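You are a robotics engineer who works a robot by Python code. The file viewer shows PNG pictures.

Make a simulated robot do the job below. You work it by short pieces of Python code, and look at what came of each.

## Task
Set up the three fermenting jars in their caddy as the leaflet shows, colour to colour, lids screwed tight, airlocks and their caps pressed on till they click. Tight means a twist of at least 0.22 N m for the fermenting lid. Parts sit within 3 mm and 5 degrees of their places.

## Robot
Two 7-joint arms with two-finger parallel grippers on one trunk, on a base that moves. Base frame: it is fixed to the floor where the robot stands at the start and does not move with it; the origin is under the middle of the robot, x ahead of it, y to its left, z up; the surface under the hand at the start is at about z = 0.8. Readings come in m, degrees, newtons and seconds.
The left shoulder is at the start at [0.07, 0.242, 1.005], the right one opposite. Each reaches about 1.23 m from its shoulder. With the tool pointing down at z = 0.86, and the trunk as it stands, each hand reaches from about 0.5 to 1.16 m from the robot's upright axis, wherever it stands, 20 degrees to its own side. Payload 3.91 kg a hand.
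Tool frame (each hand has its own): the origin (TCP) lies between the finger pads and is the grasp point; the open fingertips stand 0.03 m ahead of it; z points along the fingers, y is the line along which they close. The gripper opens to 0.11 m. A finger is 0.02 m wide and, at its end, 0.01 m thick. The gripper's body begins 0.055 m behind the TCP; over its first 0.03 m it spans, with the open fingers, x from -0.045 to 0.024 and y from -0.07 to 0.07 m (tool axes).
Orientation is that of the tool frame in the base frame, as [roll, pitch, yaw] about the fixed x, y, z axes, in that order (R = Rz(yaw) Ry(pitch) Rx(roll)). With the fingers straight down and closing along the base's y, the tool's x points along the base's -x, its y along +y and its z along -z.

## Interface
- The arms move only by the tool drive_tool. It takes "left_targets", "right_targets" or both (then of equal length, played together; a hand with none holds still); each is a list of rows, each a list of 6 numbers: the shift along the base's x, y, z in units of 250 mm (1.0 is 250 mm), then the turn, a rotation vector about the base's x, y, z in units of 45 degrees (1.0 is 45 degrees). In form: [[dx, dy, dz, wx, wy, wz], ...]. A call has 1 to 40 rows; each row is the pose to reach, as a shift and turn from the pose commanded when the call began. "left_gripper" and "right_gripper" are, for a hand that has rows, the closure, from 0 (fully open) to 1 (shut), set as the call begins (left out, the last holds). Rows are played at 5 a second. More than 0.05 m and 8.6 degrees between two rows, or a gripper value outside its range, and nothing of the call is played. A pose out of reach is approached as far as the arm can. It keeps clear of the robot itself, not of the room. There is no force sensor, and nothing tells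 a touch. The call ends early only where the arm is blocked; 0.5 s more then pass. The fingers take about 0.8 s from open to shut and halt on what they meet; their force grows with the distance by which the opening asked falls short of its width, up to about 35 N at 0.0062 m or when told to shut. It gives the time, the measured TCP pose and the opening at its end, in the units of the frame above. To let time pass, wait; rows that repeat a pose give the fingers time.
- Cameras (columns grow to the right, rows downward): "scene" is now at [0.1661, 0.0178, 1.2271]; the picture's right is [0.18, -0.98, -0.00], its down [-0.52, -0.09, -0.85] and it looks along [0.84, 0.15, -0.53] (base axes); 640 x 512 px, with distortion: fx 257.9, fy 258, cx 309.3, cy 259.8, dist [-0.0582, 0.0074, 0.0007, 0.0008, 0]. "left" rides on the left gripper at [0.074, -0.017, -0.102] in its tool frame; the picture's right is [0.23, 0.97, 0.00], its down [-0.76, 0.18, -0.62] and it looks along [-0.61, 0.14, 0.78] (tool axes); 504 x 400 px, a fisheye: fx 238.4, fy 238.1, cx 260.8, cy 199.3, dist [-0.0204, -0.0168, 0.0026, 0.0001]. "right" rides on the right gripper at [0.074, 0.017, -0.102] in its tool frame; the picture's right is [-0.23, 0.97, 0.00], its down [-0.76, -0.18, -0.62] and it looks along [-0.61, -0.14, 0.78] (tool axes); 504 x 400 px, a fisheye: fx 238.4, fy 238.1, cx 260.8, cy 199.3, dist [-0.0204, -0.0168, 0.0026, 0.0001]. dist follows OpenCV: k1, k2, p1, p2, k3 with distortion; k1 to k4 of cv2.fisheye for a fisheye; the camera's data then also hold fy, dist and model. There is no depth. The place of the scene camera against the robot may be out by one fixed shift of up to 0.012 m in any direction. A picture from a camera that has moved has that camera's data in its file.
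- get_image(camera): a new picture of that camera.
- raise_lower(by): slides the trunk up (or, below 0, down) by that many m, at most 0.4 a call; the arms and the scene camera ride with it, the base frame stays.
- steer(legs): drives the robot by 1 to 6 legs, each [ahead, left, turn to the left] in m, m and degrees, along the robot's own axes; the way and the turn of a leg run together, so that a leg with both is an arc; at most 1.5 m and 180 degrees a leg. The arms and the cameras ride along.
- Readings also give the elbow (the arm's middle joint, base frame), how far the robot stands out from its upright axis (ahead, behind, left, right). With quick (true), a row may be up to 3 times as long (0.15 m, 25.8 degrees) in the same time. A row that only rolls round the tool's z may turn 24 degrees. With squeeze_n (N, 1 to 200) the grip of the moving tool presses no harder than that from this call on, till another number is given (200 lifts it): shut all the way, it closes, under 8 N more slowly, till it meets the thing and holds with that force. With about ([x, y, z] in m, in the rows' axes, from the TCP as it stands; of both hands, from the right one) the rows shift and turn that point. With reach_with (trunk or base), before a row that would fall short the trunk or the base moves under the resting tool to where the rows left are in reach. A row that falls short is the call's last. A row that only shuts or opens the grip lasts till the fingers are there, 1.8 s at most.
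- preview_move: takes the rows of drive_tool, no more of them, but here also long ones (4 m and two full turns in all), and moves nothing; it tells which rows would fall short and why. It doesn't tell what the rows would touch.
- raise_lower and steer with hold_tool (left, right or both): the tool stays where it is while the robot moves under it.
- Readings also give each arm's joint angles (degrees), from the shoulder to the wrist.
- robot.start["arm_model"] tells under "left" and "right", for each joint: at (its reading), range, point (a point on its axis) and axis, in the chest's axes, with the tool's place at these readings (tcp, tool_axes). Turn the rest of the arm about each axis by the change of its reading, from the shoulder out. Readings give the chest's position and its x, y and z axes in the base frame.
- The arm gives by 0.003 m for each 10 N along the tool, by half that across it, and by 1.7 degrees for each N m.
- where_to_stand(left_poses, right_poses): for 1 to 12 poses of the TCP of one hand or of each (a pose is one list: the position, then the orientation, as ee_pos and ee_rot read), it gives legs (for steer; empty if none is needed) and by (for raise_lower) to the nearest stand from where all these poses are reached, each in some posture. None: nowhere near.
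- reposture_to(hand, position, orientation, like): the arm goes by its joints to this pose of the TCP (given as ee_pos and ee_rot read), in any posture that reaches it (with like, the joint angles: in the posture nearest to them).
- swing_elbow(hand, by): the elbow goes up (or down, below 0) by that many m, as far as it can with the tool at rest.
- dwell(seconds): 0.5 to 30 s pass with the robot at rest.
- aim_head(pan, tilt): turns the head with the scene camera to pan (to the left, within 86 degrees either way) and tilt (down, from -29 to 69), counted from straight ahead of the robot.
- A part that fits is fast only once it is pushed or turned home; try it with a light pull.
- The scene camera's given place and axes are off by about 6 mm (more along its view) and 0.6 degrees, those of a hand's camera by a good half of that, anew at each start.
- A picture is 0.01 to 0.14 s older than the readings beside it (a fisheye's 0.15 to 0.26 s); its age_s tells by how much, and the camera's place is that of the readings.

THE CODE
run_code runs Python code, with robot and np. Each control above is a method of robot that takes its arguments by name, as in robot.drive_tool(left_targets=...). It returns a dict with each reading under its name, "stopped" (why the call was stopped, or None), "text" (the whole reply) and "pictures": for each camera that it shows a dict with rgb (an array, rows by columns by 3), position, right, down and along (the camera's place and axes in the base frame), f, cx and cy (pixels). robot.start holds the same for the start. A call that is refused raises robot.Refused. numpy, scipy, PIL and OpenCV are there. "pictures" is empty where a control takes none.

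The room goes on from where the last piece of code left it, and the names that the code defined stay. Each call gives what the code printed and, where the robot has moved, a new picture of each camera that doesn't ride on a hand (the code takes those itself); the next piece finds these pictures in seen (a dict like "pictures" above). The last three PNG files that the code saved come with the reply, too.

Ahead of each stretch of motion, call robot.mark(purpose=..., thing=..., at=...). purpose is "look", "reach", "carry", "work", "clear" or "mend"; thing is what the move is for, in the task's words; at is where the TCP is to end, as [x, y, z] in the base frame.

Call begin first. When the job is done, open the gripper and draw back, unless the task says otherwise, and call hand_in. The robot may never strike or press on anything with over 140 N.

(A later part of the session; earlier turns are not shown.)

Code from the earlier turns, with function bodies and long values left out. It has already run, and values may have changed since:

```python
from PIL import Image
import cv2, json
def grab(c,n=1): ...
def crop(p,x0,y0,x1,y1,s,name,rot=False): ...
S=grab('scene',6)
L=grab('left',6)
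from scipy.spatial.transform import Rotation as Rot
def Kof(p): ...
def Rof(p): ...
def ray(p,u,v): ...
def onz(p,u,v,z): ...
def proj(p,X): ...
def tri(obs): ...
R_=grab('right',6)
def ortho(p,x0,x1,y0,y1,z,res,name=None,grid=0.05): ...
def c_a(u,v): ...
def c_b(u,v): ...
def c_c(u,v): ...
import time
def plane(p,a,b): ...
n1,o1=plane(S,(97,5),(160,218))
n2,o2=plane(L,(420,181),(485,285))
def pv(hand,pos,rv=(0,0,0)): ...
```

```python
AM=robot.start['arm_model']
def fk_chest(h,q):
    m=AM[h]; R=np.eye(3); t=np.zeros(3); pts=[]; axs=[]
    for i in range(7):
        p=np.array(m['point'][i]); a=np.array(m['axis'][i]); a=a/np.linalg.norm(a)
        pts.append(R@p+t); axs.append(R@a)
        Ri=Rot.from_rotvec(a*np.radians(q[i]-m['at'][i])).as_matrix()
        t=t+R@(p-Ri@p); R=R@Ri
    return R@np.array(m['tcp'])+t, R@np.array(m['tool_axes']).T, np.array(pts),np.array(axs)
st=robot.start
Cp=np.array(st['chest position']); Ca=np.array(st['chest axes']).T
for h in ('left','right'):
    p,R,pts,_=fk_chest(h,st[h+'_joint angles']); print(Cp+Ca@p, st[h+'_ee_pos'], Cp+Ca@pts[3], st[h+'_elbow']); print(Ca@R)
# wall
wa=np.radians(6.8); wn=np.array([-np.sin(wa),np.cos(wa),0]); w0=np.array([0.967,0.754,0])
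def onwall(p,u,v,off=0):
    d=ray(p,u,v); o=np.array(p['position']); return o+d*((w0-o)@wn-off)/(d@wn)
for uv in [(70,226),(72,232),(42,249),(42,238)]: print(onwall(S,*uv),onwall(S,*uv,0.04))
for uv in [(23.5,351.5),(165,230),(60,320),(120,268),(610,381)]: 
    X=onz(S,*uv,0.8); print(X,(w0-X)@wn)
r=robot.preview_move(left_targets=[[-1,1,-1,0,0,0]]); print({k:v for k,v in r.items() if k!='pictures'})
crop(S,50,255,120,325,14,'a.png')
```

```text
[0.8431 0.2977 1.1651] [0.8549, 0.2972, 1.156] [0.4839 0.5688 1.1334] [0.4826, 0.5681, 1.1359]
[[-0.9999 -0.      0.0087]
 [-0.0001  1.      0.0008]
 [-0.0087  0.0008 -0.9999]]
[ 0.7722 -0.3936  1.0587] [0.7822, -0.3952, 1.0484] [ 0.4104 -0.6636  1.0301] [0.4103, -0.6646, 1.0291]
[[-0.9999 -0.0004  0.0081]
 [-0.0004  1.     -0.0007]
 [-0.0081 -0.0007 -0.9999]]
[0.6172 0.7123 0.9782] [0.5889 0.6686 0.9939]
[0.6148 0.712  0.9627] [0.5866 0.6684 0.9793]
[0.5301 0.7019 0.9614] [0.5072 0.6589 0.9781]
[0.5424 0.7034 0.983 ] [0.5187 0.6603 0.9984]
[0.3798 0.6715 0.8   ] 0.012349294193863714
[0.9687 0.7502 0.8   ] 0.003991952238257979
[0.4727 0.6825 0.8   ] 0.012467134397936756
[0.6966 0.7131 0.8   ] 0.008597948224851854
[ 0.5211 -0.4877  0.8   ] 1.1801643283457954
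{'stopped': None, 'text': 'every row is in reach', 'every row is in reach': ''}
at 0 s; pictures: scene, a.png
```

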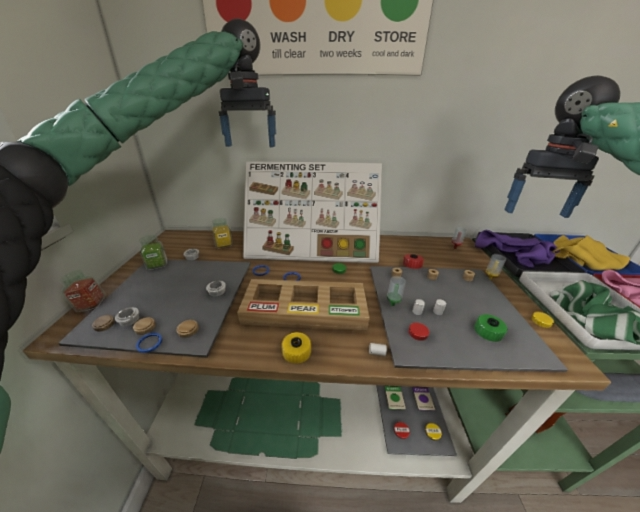

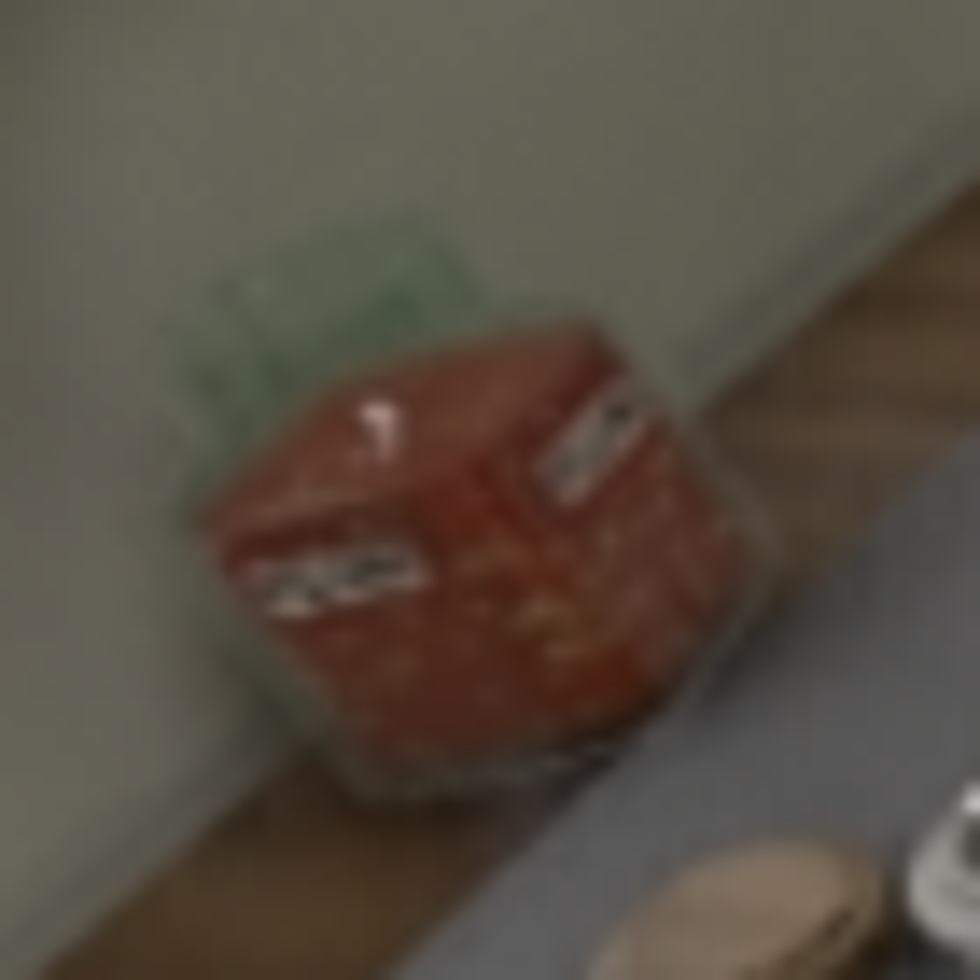

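```python
from scipy.optimize import least_squares
def Rz(a): return Rot.from_euler('z',a,degrees=True).as_matrix()
def Rx(a): return Rot.from_euler('x',a,degrees=True).as_matrix()
def Ry(a): return Rot.from_euler('y',a,degrees=True).as_matrix()
R0=np.diag([-1.,1,-1])
def TR(yaw,tilt=0):
    # tilt>0: fingers lean ahead (away from the camera side)
    return Rz(yaw)@Ry(-tilt)@R0
def ik(h,pos,R,base,sw,q0=None):
    bx,by,hd,dz=base
    Rb=Rz(hd); cp=np.array([bx,by,0])+Rb@np.array([0.0105,0,1.005+dz]); Rc=Rb@Ry(0.6)
    rg=np.array(AM[h]['range']); sg=1 if h=='left' else -1
    def f(q):
        p,Rr,pts,_=fk_chest(h,q)
        s,e,w=pts[1],pts[3],pts[5]; u=(w-s)/np.linalg.norm(w-s)
        out=np.cross([0,0,1],u)*sg; out/=np.linalg.norm(out); up=np.cross(u,out)*sg
        a=np.arctan2((e-s)@up,(e-s)@out)
        return np.r_[(cp+Rc@p-pos)*10,Rot.from_matrix(Rc@Rr@R.T).as_rotvec()*3,(a-np.radians(sw))*0.1]
    q0=np.clip(np.array(AM[h]['at'] if q0 is None else q0,float),rg[:,0]+1,rg[:,1]-1)
    r=least_squares(f,q0,bounds=(rg[:,0],rg[:,1]),x_scale=30)
    _,_,pts,_=fk_chest(h,r.x)
    return r.x,np.linalg.norm(r.fun[:6])/10,cp+Rc@pts[3],sw+np.degrees(r.fun[6]*10)
tg={'left':[('redjar',[.54,.66,.86],TR(97,45)),('green',[.738,.617,.87],TR(60)),('yellow',[.899,.462,.87],TR(20)),('ring3',[.458,.415,.83],TR(40)),('w1',[.504,.5,.84],TR(40)),('pR',[.64,.21,.95],TR(7)),('pG',[.66,.02,.95],TR(7)),('pRt',[.64,.21,.87],TR(7,45))],
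'right':[('ylid',[.498,.106,.83],TR(30)),('pR',[.64,.21,1.05],TR(30)),('pG',[.66,.02,1.05],TR(30)),('rair',[1.014,-.34,.87],TR(7)),('ycap',[.675,-.445,.83],TR(7)),('glid',[.62,-.30,.83],TR(7)),('rcap',[.592,-.145,.83],TR(7)),('gcap',[.805,.044,.83],TR(45)),('fl',[.523,-.053,.83],TR(97,45))]}
for base in [(0.05,-0.25,15,0),(0.03,-0.2,10,0)]:
    print(base)
    for h in tg:
        for n,p,R in tg[h]:
            q,e,el,sw=ik(h,np.array(p),R,base,0)
            print(' ',h,n,np.round(q),round(e,4),el.round(2),'wall %.3f'%((w0-el)@wn),round(sw))
print('leaf TL',tri([(S,246.5,162),(L,299.5,228)]),'TR',tri([(S,381.5,163.3),(L,29,197)]),'BL',tri([(S,243.5,258.5),(L,294.5,62.5)]),'BR',tri([(S,379,262),(L,93,67)]))
```

```text
(0.05, -0.25, 15, 0)
  left redjar [ 88.  79. -89. 100.  45. -99. 100.] 0.0 [0.06 0.55 1.  ] wall 0.099 0
  left green [ 96.  58. -93.  64.  92. -93.  52.] 0.0 [0.25 0.51 1.04] wall 0.159 0
  left yellow [ 94.  39. -91.  53.  92. -93.  19.] 0.0 [0.4  0.42 1.03] wall 0.265 0
  left ring3 [ 114.   87. -113.  121.   91.  -90.   59.] 0.0 [-0.03  0.54  1.02] wall 0.096 0
  left w1 [ 105.   84. -104.  108.   92.  -91.   49.] 0.0 [0.01 0.54 1.02] wall 0.096 0
  left pR [104.  58. -92. 113. 101. -96.  48.] 0.0 [0.24 0.51 1.08] wall 0.160 0
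  left pG [100.  41. -86. 115. 101. -96.  67.] 0.0 [0.38 0.43 1.08] wall 0.252 0
  left pRt [ 90.  70. -90. 132.  51. -66.  64.] 0.0 [0.14 0.54 1.01] wall 0.117 0
  right ylid [ 90.   6. -89. 111. -89.  91. -91.] 0.0 [ 0.71 -0.35  1.01] wall 1.063 0
  right pR [ 102.   -2.  -79.   79.  -80.  102. -112.] 0.0 [ 0.67 -0.28  1.13] wall 0.989 0
  right pG [ 103.   19.  -80.  101.  -75.  102. -110.] 0.0 [ 0.71 -0.47  1.13] wall 1.181 0
  right rair [  94.   45.  -91.   80.  -88.   93. -137.] 0.0 [ 0.67 -0.7   1.03] wall 1.409 0
  right ycap [  93.   74.  -92.  132.  -88.   90. -114.] 0.0 [ 0.49 -0.91  1.02] wall 1.596 0
  right glid [ 91.  57. -89. 135. -88.  91. -94.] 0.0 [ 0.61 -0.8   1.01] wall 1.501 0
  right rcap [ 91.  37. -89. 128. -89.  91. -81.] 0.0 [ 0.7  -0.63  1.01] wall 1.347 0
  right gcap [  91.   17.  -89.   87.  -89.   91. -140.] 0.0 [ 0.72 -0.45  1.01] wall 1.166 0
  right fl [  87.   41.  -92.  136. -109.   45. -160.] 0.0 [ 0.68 -0.67  0.98] wall 1.376 0
(0.03, -0.2, 10, 0)
  left redjar [  87.   84.  -88.  106.   46. -103.  104.] 0.0 [0.06 0.59 1.  ] wall 0.052 0
  left green [ 97.  64. -95.  72.  92. -93.  58.] 0.0 [0.24 0.56 1.04] wall 0.106 0
  left yellow [ 94.  45. -92.  60.  92. -93.  25.] 0.0 [0.4  0.47 1.03] wall 0.214 0
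  left ring3 [ 46.  92. -45. 126.  92. -90.  65.] 0.0 [-0.01  0.59  1.02] wall 0.048 0
  left w1 [ 141.   88. -140.  113.   92.  -91.   55.] 0.0 [0.01 0.59 1.02] wall 0.048 0
  left pR [105.  59. -92. 115. 101. -96.  53.] 0.0 [0.27 0.54 1.08] wall 0.126 0
  left pG [100.  42. -86. 115. 101. -96.  72.] 0.0 [0.41 0.45 1.08] wall 0.234 0
  left pRt [ 90.  70. -90. 135.  49. -70.  69.] 0.0 [0.19 0.58 1.01] wall 0.082 0
  right ylid [ 90.   7. -89. 112. -89.  91. -95.] 0.0 [ 0.68 -0.36  1.01] wall 1.073 0
  right pR [ 102.   -2.  -79.   81.  -79.  102. -115.] 0.0 [ 0.65 -0.28  1.13] wall 0.987 0
  right pG [ 103.   18.  -80.  100.  -75.  102. -115.] 0.0 [ 0.67 -0.47  1.13] wall 1.178 0
  right rair [  94.   39.  -90.   73.  -88.   93. -143.] 0.0 [ 0.63 -0.66  1.03] wall 1.363 0
  right ycap [  93.   71.  -91.  127.  -89.   90. -122.] 0.0 [ 0.43 -0.88  1.01] wall 1.562 0
  right glid [  91.   57.  -90.  132.  -88.   91. -102.] 0.0 [ 0.54 -0.79  1.01] wall 1.486 0
  right rcap [ 91.  38. -89. 127. -89.  91. -88.] 0.0 [ 0.64 -0.64  1.01] wall 1.349 0
  right gcap [  91.   16.  -89.   86.  -89.   91. -145.] 0.0 [ 0.68 -0.44  1.01] wall 1.153 0
  right fl [  87.   42.  -92.  135. -101.   44. -171.] 0.0 [ 0.62 -0.68  0.98] wall 1.383 0
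leaf TL (array([0.9612, 0.3653, 1.0683]), [0.0014, 0.0014]) TR (array([ 1.0074, -0.0529,  1.0697]), [0.0008, 0.0008]) BL (array([0.8079, 0.3477, 0.806 ]), [0.0015, 0.0015]) BR (array([ 0.8577, -0.0721,  0.8085]), [0.0002, 0.0002])
at 0 s; pictures: none, as the robot has not moved
```

```python
S0=S; L0=L; R0_=R_
robot.mark(purpose='look',thing='floor to the right of the table',at=list(robot.start['right_ee_pos']))
r=robot.aim_head(pan=-62,tilt=35)
print(r['text'])
```

```text
t: 1.8
left_ee_pos: [0.8551, 0.2971, 1.1557]
left_ee_rot: [179.9, 0.0, -180.0]
left_finger_gap: 0.11
left_joint angles: [106.0, 40.7, -76.3, 79.2, 97.9, -115.5, 41.7]
left_elbow: [0.4826, 0.5681, 1.1359]
right_ee_pos: [0.7822, -0.3954, 1.0485]
right_ee_rot: [-179.9, -0.1, -180.0]
right_finger_gap: 0.1098
right_joint angles: [91.5, 54.6, -65.3, 95.2, -86.9, 115.4, -138.6]
right_elbow: [0.4103, -0.6646, 1.0291]
trunk travel left (down, up): [-0.45, 0.49]
robot x, y, heading: [0.0002, -0.001, -0.0]
stands out: [0.923, 0.27, 0.659, 0.759]
chest position: [0.0105, -0.0006, 1.0049]
chest axes: [[0.9999, 0.0, -0.0103], [0.0, 1.0, 0.0008], [0.0103, -0.0008, 0.9999]]
head pan, tilt: [-61.9, 35.1]
at 2 s; pictures: scene
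```

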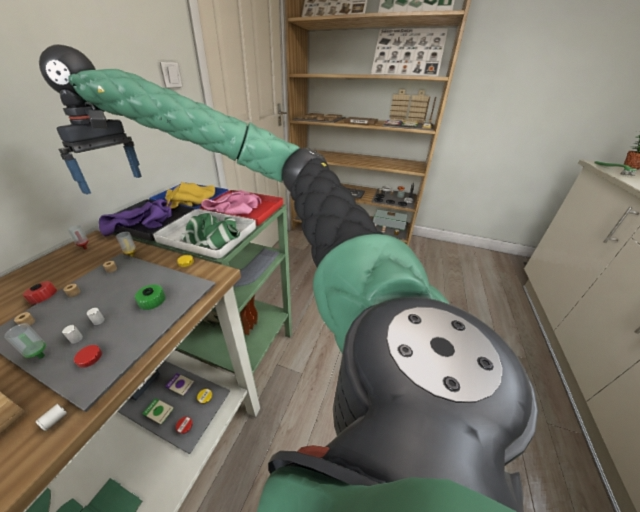

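```python
S1=grab('scene',4)
for uv,z in [((524,280),0),((570,390),0),((615,511),0),((580,162),0.9),((639,195),0.9),((290,335),0),((255,413),0),((283,199),0.82),((413,233),0)]:
    print(uv,onz(S1,*uv,z))
crop(S1,0,190,260,450,5,'a.png')
```

```text
(524, 280) [-0.6676 -2.1732  0.    ]
(570, 390) [-0.7667 -1.2478  0.    ]
(615, 511) [-0.8033 -0.7579  0.    ]
(580, 162) [-0.5624 -2.0579  0.9   ]
(639, 195) [-0.6167 -1.5152  0.9   ]
(290, 335) [ 0.6533 -0.893   0.    ]
(255, 413) [ 0.5648 -0.4454  0.    ]
(283, 199) [ 0.6647 -0.9126  0.82  ]
(413, 233) [ 0.236  -2.4969  0.    ]
at 2 s; pictures: a.png
```

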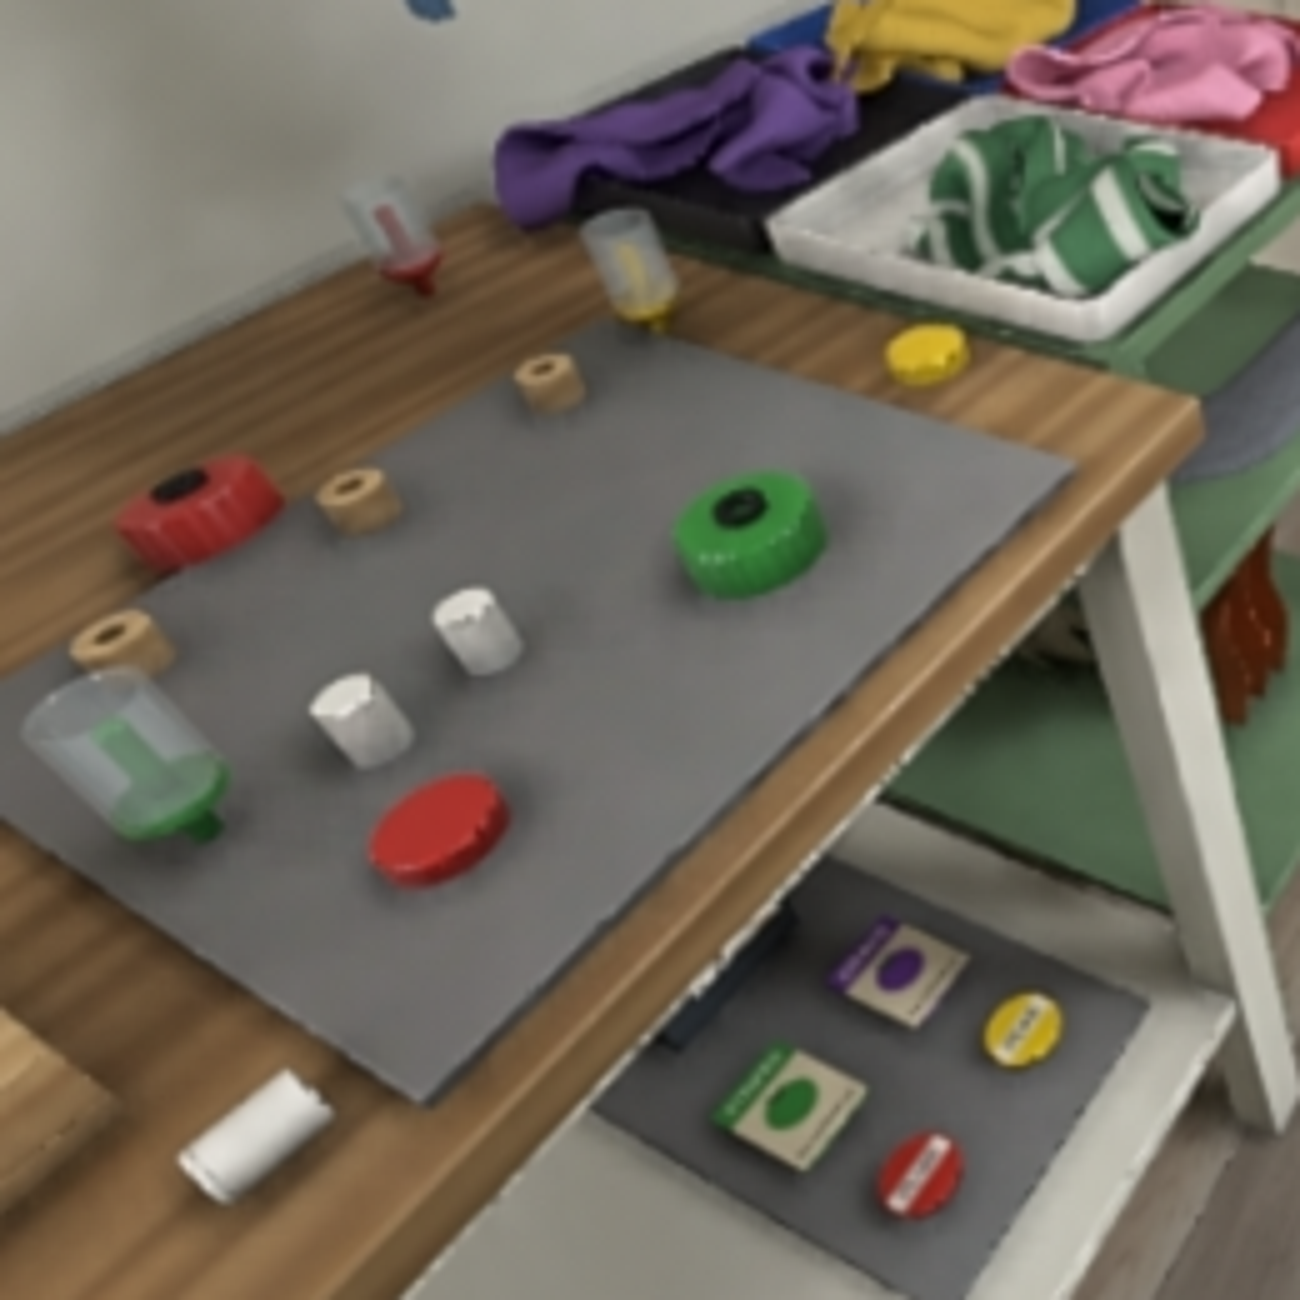

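```python
robot.mark(purpose='reach',thing='fermenting jars',at=[0.80,0.19,1.30])
r=robot.steer(legs=[[0.02,-0.32,15]]); print(r['stopped'],r['robot x, y, heading'])
r=robot.raise_lower(by=0.14)
r=robot.aim_head(pan=30,tilt=42)
print(r['text']); cur=r
S2=grab('scene',6); L2=grab('left',4); R2=grab('right',4)
crop(S2,0,0,640,512,2,'a.png'); crop(L2,0,0,504,400,2,'b.png',True); crop(R2,0,0,504,400,2,'c.png',True)
```

```text
None [0.0613, -0.3173, 15.1]
t: 8.8
left_ee_pos: [0.8099, 0.1922, 1.2952]
left_ee_rot: [179.9, -0.1, -164.9]
left_finger_gap: 0.11
left_joint angles: [106.1, 40.9, -76.3, 79.5, 98.0, -115.5, 41.9]
left_elbow: [0.38, 0.3575, 1.2722]
right_ee_pos: [0.9219, -0.4938, 1.1884]
right_ee_rot: [-179.9, -0.1, -164.7]
right_finger_gap: 0.1098
right_joint angles: [91.6, 54.7, -65.3, 95.3, -86.8, 115.4, -138.6]
right_elbow: [0.6319, -0.8516, 1.1708]
trunk travel left (down, up): [-0.59, 0.35]
robot x, y, heading: [0.0612, -0.317, 15.1]
stands out: [0.922, 0.27, 0.66, 0.76]
chest position: [0.0737, -0.3154, 1.1441]
chest axes: [[0.9651, 0.2617, -0.0103], [-0.2617, 0.9652, 0.0008], [0.0102, 0.0019, 0.9999]]
head pan, tilt: [29.9, 41.9]
at 9 s; pictures: scene, a.png, b.png, c.png
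```

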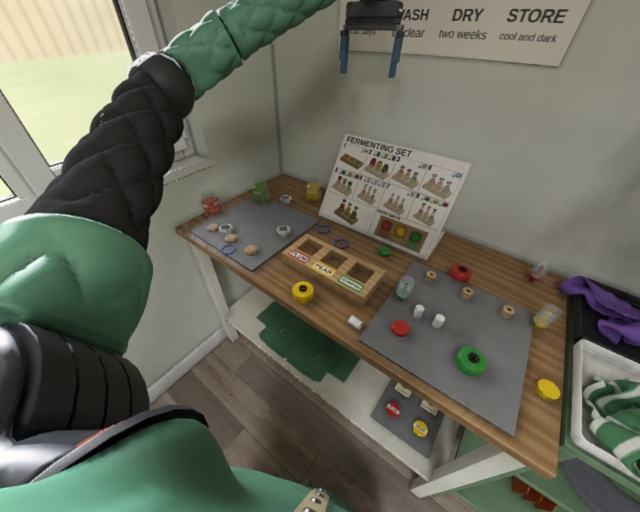

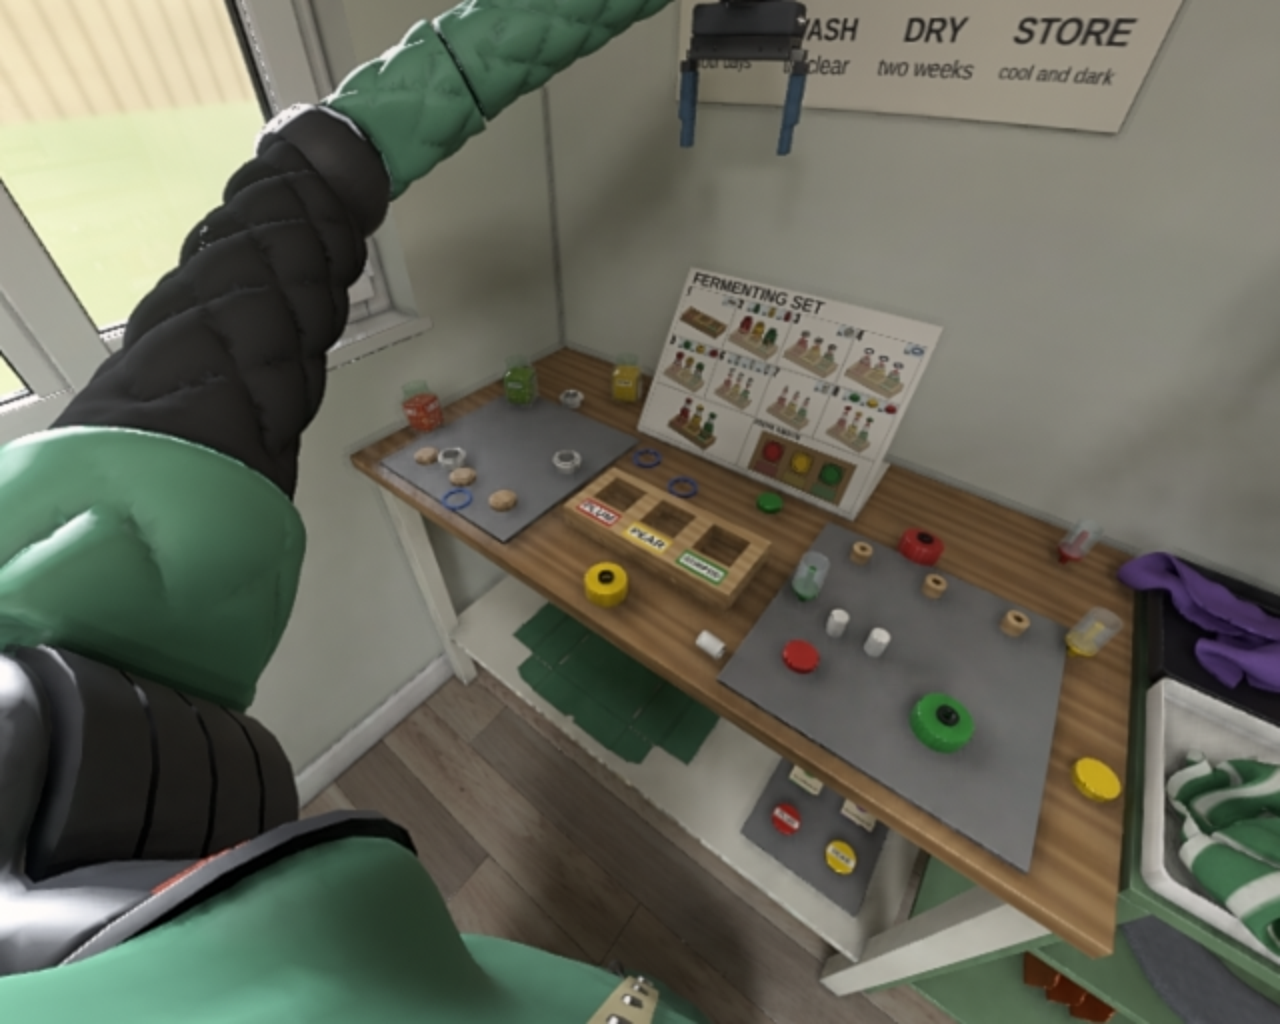

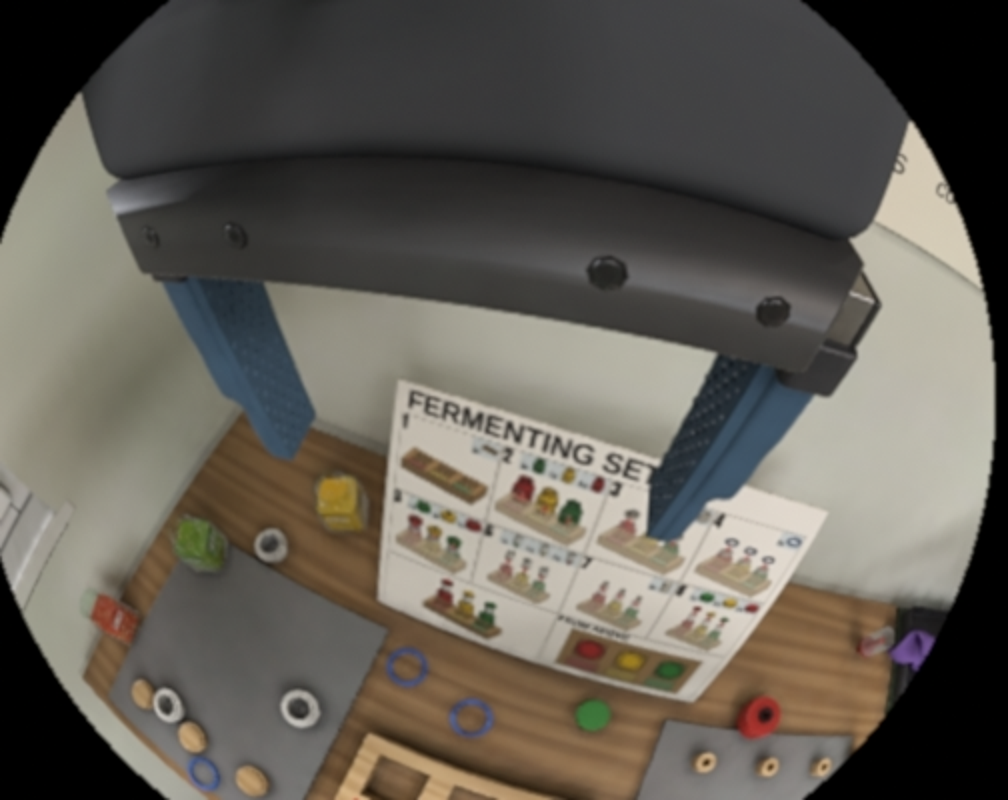

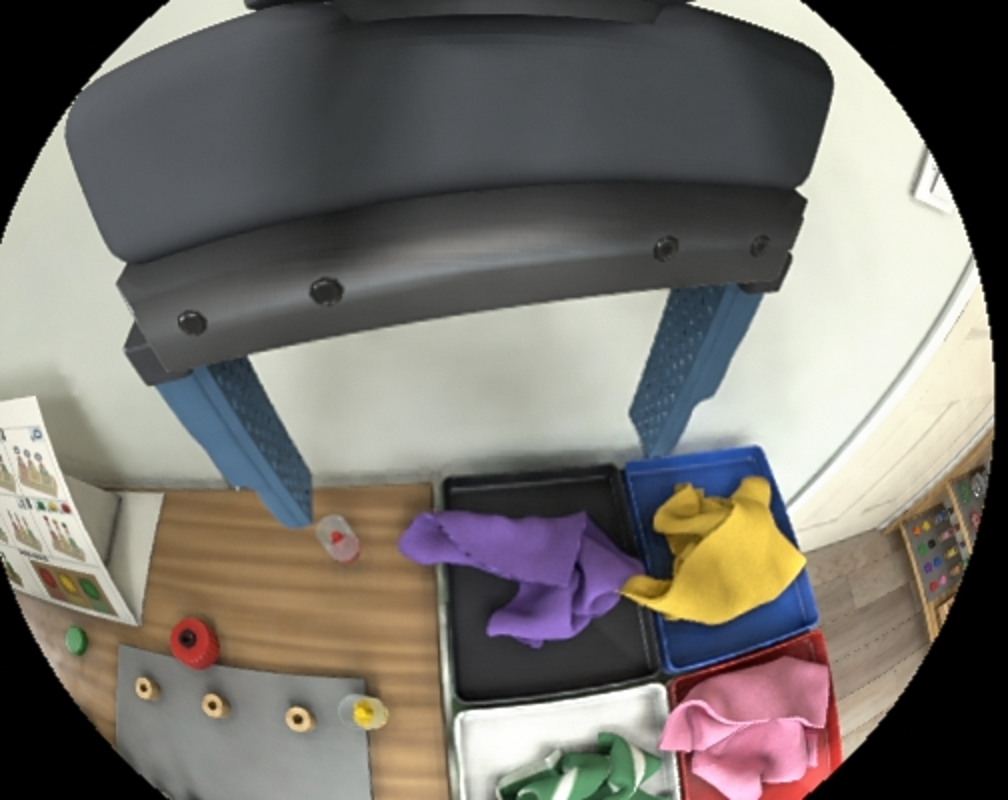

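```python
def view(p,X,half,s=None,lines=(),size=480,up=(0,0,1),gain=1.0):
    # virtual pinhole view centred on X, upright, +-half metres
    o=np.array(p['position']); X=np.array(X,float); d=np.linalg.norm(X-o); a=(X-o)/d
    rt=np.cross(a,up); rt/=np.linalg.norm(rt); dn=np.cross(a,rt)
    g=(np.arange(size)-(size-1)/2)*(2*half/size)
    U,V=np.meshgrid(g,g)
    Pw=X+U.reshape(-1,1)*rt+V.reshape(-1,1)*dn
    uv=proj(p,Pw).astype(np.float32)
    im=cv2.remap(p['rgb'].astype(np.float32),uv[:,0].reshape(size,size),uv[:,1].reshape(size,size),cv2.INTER_CUBIC)
    im=np.ascontiguousarray(np.clip(im*gain,0,255).astype(np.uint8))
    def topx(Q):
        Q=np.atleast_2d(Q)-o; k=d/(Q@a)
        return np.stack([(Q@rt)*k,(Q@dn)*k],1)/(2*half/size)+(size-1)/2
    for ln in lines:
        col=(255,0,255)
        if isinstance(ln,tuple): ln,col=ln
        q=topx(ln); 
        for t in q[::1]: 
            if np.all(np.abs(t)<5000): cv2.circle(im,(int(round(t[0]*16)),int(round(t[1]*16))),10,col,-1,cv2.LINE_AA,4)
    def back(u,v): return tuple(proj(p,X+((u-(size-1)/2)*rt+(v-(size-1)/2)*dn)*(2*half/size))[0])
    view.back.append(back)
    return im
view.back=[]
def sheet(ims,name,cols=3):
    h,w=ims[0].shape[:2]; n=len(ims); rows=(n+cols-1)//cols
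    a=np.zeros((rows*h,cols*w,3),np.uint8)
    for i,m in enumerate(ims): a[i//cols*h:i//cols*h+h,i%cols*w:i%cols*w+w]=m
    Image.fromarray(a).save(name)
def circ(c,r,n=48,R=np.eye(3)):
    t=np.linspace(0,2*np.pi,n,endpoint=False); return np.array(c)+np.stack([r*np.cos(t),r*np.sin(t),0*t],1)@R.T
def seg(a,b,n=12): return np.linspace(a,b,n)
def sq(c,w,yaw,w2=None,n=10):
    w2=w2 or w
    cs=[np.array(c)+Rz(yaw)@np.array([sx*w/2,sy*w2/2,0]) for sx,sy in [(1,1),(-1,1),(-1,-1),(1,-1)]]
    return np.vstack([seg(cs[i],cs[(i+1)%4],n) for i in range(4)])
def jarm(x,y,yaw,z0=0.8,w=0.056,hb=0.062,ht=0.098,rn=0.023):
    return [sq([x,y,z0],w,yaw),sq([x,y,z0+hb],w,yaw),(circ([x,y,z0+ht],rn,24),(0,255,255))]
J={'g':(0.738,0.617,45),'y':(0.895,0.460,20),'r':(0.538,0.660,7)}
ims=[]
for k,(x,y,a) in J.items():
    for p in (S0,S2,L0,L2): ims.append(view(p,[x,y,0.85],0.075,lines=jarm(x,y,a),size=360,gain=1.3))
sheet(ims,'a.png',4)
```

```text
at 9 s; pictures: a.png
```

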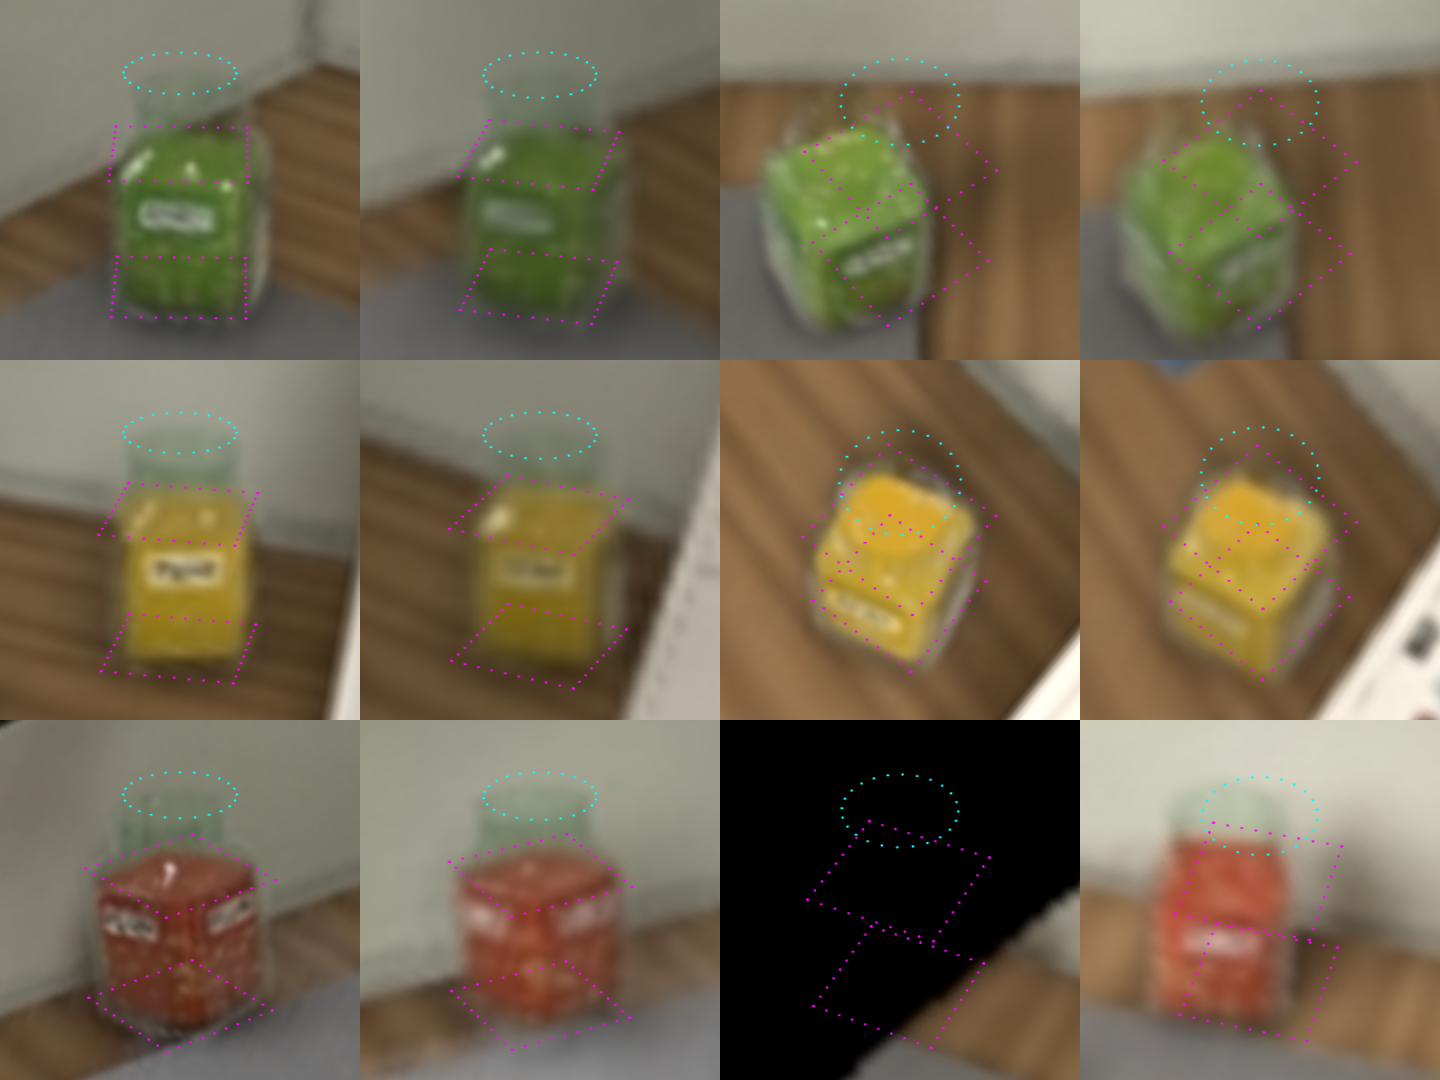

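```python
from scipy.spatial.transform import Slerp
import pickle
def Rm(e): return Rot.from_euler('xyz',e,degrees=True).as_matrix()
CMD={}
def sync(h=None):
    for k in ([h] if h else ['left','right']): CMD[k]=(np.array(cur[k+'_ee_pos']),Rm(cur[k+'_ee_rot']))
sync()
def meas(h): return np.array(cur[h+'_ee_pos']),Rm(cur[h+'_ee_rot'])
def ang(A,B): return np.degrees(np.linalg.norm(Rot.from_matrix(A@B.T).as_rotvec()))
def plan(start,wps,v=0.04,w=7.5,blend=0.04,vend=None,dend=0.0):
    # wps: list of (pos,R); corners rounded, rotation spread per leg; eased speed
    P=[start[0]]+[np.array(a[0],float) for a in wps]; Rs=[start[1]]+[a[1] for a in wps]; n=len(P)
    ts=np.linspace(0,n-1,400*(n-1)+1)
    pos=np.stack([np.interp(ts,np.arange(n),[p[i] for p in P]) for i in range(3)],1)
    for i in range(1,n-1):
        la=np.linalg.norm(P[i]-P[i-1]); lb=np.linalg.norm(P[i+1]-P[i])
        if la<1e-6 or lb<1e-6: continue
        b=blend[i-1] if isinstance(blend,(list,tuple)) else blend
        fa=min(b/la,0.5); fb=min(b/lb,0.5)
        A=P[i]+(P[i-1]-P[i])*fa; B=P[i]+(P[i+1]-P[i])*fb
        m=(ts>=i-fa)&(ts<=i+fb); u=np.where(ts[m]<i,(ts[m]-i+fa)/fa*0.5,0.5+(ts[m]-i)/fb*0.5)[:,None]
        pos[m]=(1-u)**2*A+2*u*(1-u)*P[i]+u**2*B
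    rot=Slerp(np.arange(n),Rot.from_matrix(np.array(Rs)))(ts)
    dl=np.linalg.norm(np.diff(pos,axis=0),axis=1); da=np.degrees((rot[1:]*rot[:-1].inv()).magnitude())
    s=np.r_[0,np.cumsum(dl)]; rem=s[-1]-s[1:]
    vv=np.minimum(v,np.sqrt(0.008**2+2*0.012*s[1:]))
    ve=vend or 0.008
    vv=np.minimum(vv,np.sqrt(ve**2+2*0.010*np.maximum(rem-dend,0)))
    T=np.r_[0,np.cumsum(np.maximum(dl/vv,da/w)+1e-9)]; N=max(1,int(np.ceil(T[-1])))
    idx=[min(len(T)-1,int(np.searchsorted(T,T[-1]*k/N))) for k in range(1,N+1)]; idx[-1]=len(T)-1
    return [(pos[i],rot[i].as_matrix()) for i in idx]
def rows_of(start,poses):
    return [[float(x) for x in np.r_[(p-start[0])/0.25,np.degrees(Rot.from_matrix(R@start[1].T).as_rotvec())/45]] for p,R in poses]
def clos(g): return float(np.clip(1-g/0.11,0,1))
def show(h):
    p,R=meas(h); el=np.array(cur[h+'_elbow'])
    print(h,'t',cur['t'],'pos',p,'rot',cur[h+'_ee_rot'],'gap',cur[h+'_finger_gap'],'err mm',np.round((p-CMD[h][0])*1000,1),'%.2fdeg'%ang(R,CMD[h][1]),'\n   q',cur[h+'_joint angles'],'elbow',el,'wall %.3f'%((w0-el)@wn),'stopped:',cur['stopped'])
def play(poses,gap=None,sq_n=None,quiet=False):
    # poses: dict hand-> list
    global cur
    N=max(len(v) for v in poses.values()); poses={h:v+[v[-1]]*(N-len(v)) for h,v in poses.items()}
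    for k in range(0,N,40):
        kw={}
        for h,v in poses.items():
            kw[h+'_targets']=rows_of(CMD[h],v[k:k+40])
            if gap and gap.get(h) is not None and k==0: kw[h+'_gripper']=clos(gap[h])
        if sq_n is not None and k==0: kw['squeeze_n']=sq_n
        cur=robot.drive_tool(**kw)
        for h,v in poses.items(): CMD[h]=v[k:k+40][-1]
        if cur['stopped']:
            print('STOPPED',cur['text'])
            for h in poses: show(h); sync(h)
            raise RuntimeError('stopped')
    if not quiet:
        for h in poses: show(h)
def go(h,wps,gap=None,sq_n=None,quiet=False,**kw):
    play({h:plan(CMD[h],wps,**kw)},{h:gap},sq_n,quiet)
def prev(h,wps,start=None):
    print(robot.preview_move(**{h+'_targets':rows_of(CMD[h],[(np.array(p,float),R) for p,R in wps])})['text'])
def grip(h,gap,sq_n=None,quiet=False): play({h:[CMD[h]]},{h:gap},sq_n,quiet)
SH={}
def snap(name,c,n=3):
    robot.get_image(camera=c); time.sleep(0.3)
    rs=[robot.get_image(camera=c) for _ in range(n)]
    p=dict(rs[-1]['pictures'][c]); p['rgb']=np.mean([r['pictures'][c]['rgb'].astype(np.float32) for r in rs],0); p['cam']=c
    if c!='scene': p['tool']=meas(c); p['gap']=cur[c+'_finger_gap']
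    SH[name]=p; return p
print('sill',tri([(S0,70,226),(S2,215,161),(L2,468,146.5)]))
print({k:v for k,v in robot.get_image(camera='left').items() if k!='pictures'})
wp=[([0.722,0.598,0.985],TR(30))]
prev('left',wp)
robot.mark(purpose='reach',thing='green jar',at=[0.722,0.598,0.86])
go('left',wp,gap=0.085)
p=snap('Lg1','left'); crop(p,0,0,504,400,2.5,'a.png',True)
```

```text
sill (array([0.6205, 0.715 , 0.9752]), [0.0021, 0.0025, 0.0004])
{'stopped': None, 'text': 'taken', 'taken': ''}
every row is in reach
left t 13.0 pos [0.7205 0.5983 0.9868] rot [-180.0, -0.1, -150.1] gap 0.0849 err mm [-1.5  0.3  1.8] 0.14deg 
   q [94.8, 61.1, -93.1, 64.0, 91.6, -91.5, 17.7] elbow [0.2316 0.4515 1.1693] wall 0.213 stopped: None
at 13 s; pictures: scene, a.png
```

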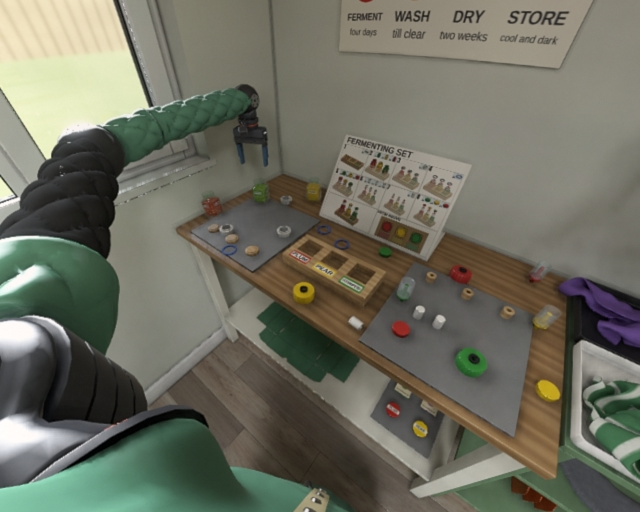

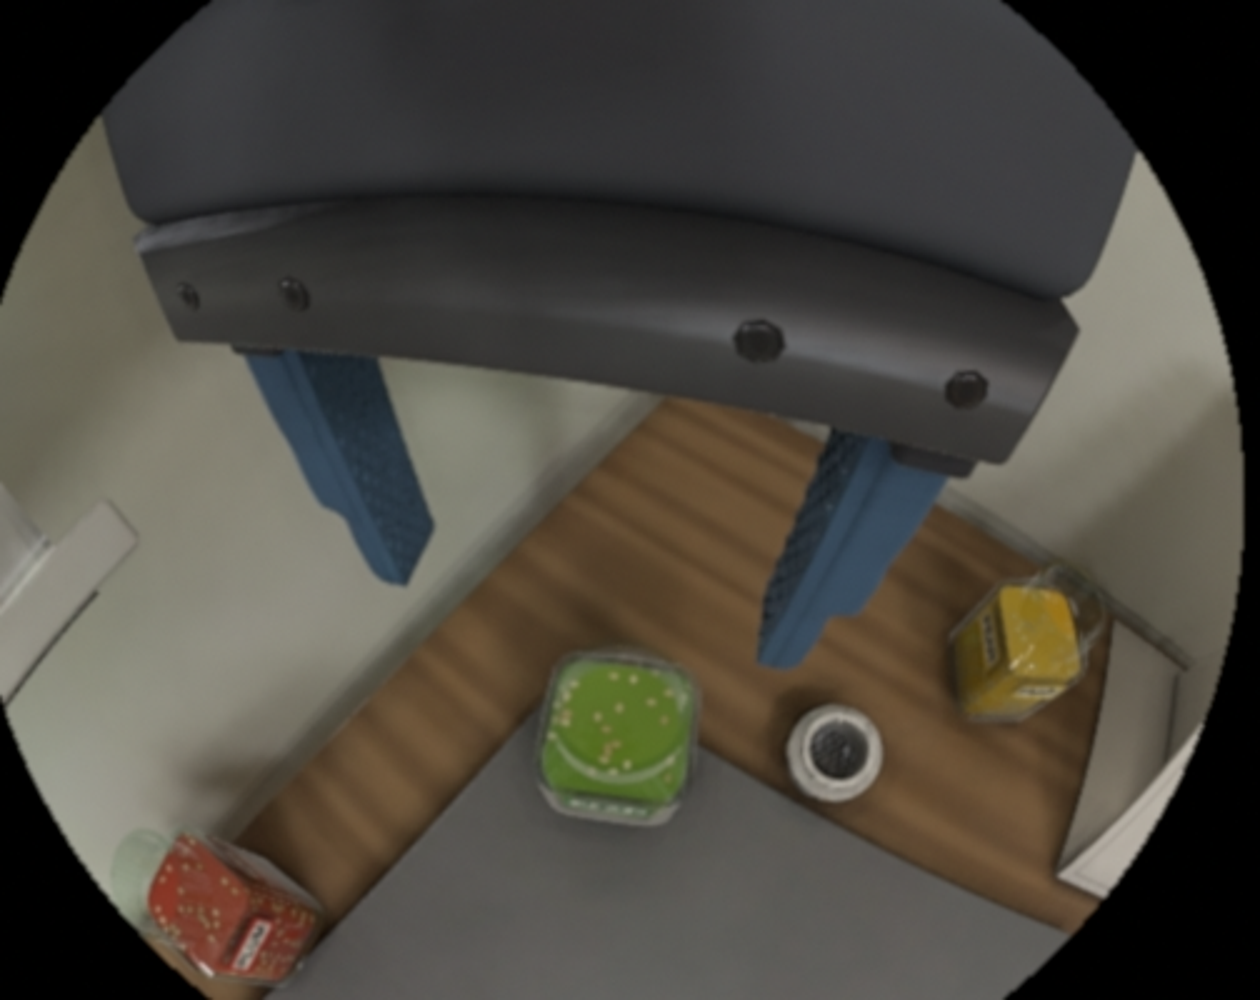

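```python
# nominal mounts
def mount_from(p,tool): return tool[1].T@(np.array(p['position'])-tool[0]), Rof(p)@tool[1]
for nm,pp,h,stt in [('L0',L0,'left',robot.start),('R0',R0_,'right',robot.start),('Lg1',SH['Lg1'],'left',cur),('R2',R2,'right',cur)]:
    t,M=mount_from(pp,(np.array(stt[h+'_ee_pos']),Rm(stt[h+'_ee_rot']))); print(nm,t,M.ravel())
def toolcam(p,h):
    q=dict(p); sg=1 if h=='left' else -1
    return q
def overlay(p,lines,box,s,name=None,rot=True,gain=1.0):
    x0,y0,x1,y1=box
    M=np.array([[s,0,-(x0-0.5)*s-0.5],[0,s,-(y0-0.5)*s-0.5]])
    im=cv2.warpAffine(p['rgb'].astype(np.float32),M,(int((x1-x0)*s),int((y1-y0)*s)),flags=cv2.INTER_CUBIC)
    im=np.ascontiguousarray(np.clip(im*gain,0,255).astype(np.uint8))
    for ln in lines:
        col=(255,0,255)
        if isinstance(ln,tuple): ln,col=ln
        uv=proj(p,ln) if np.shape(ln)[1]==3 else np.array(ln)
        for t in uv@M[:,:2].T+M[:,2]:
            if np.all(np.abs(t)<9000): cv2.circle(im,(int(round(t[0]*16)),int(round(t[1]*16))),14,col,-1,cv2.LINE_AA,4)
    if rot: im=im[::-1,::-1]
    if name: Image.fromarray(np.ascontiguousarray(im)).save(name)
    return im
def fingers(tool,gap):
    L=[]
    for s in (1,-1):
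        y=s*gap/2
        L+=[seg([.01,y,-.05],[.01,y,.03],30),seg([-.01,y,-.05],[-.01,y,.03],30),seg([-.01,y,.03],[.01,y,.03],8),seg([.01,y,.03],[.01,y+s*.01,.03],5),seg([.01,y,0],[-.01,y,0],5)]
    return tool[0]+np.vstack(L)@tool[1].T
p=SH['Lg1']
overlay(p,[fingers(p['tool'],p['gap'])],(110,110,420,280),4.5,'a.png',gain=1.4)
ims=[]
x,y,a=0.722,0.598,30
for pp in (S0,S2,L0,L2,p): ims.append(view(pp,[x,y,0.85],0.06,lines=jarm(x,y,a,w=.054,hb=.062,ht=.092,rn=.022),size=480,gain=1.3))
sheet(ims,'b.png',3)
```

```text
L0 [ 0.0731 -0.018  -0.1025] [ 0.2261  0.9741 -0.0003 -0.7618  0.1766 -0.6234 -0.6072  0.1411  0.7818]
R0 [ 0.0737  0.0169 -0.1025] [-0.2275  0.9738 -0.0008 -0.7613 -0.1783 -0.6234 -0.6072 -0.1412  0.7819]
Lg1 [ 0.0749 -0.018  -0.1038] [ 0.2276  0.9738  0.0022 -0.7607  0.1792 -0.6239 -0.6079  0.1402  0.7815]
R2 [ 0.074   0.0144 -0.1009] [-0.2281  0.9737 -0.003  -0.7607 -0.1801 -0.6235 -0.6076 -0.14    0.7817]
at 13 s; pictures: a.png, b.png
```

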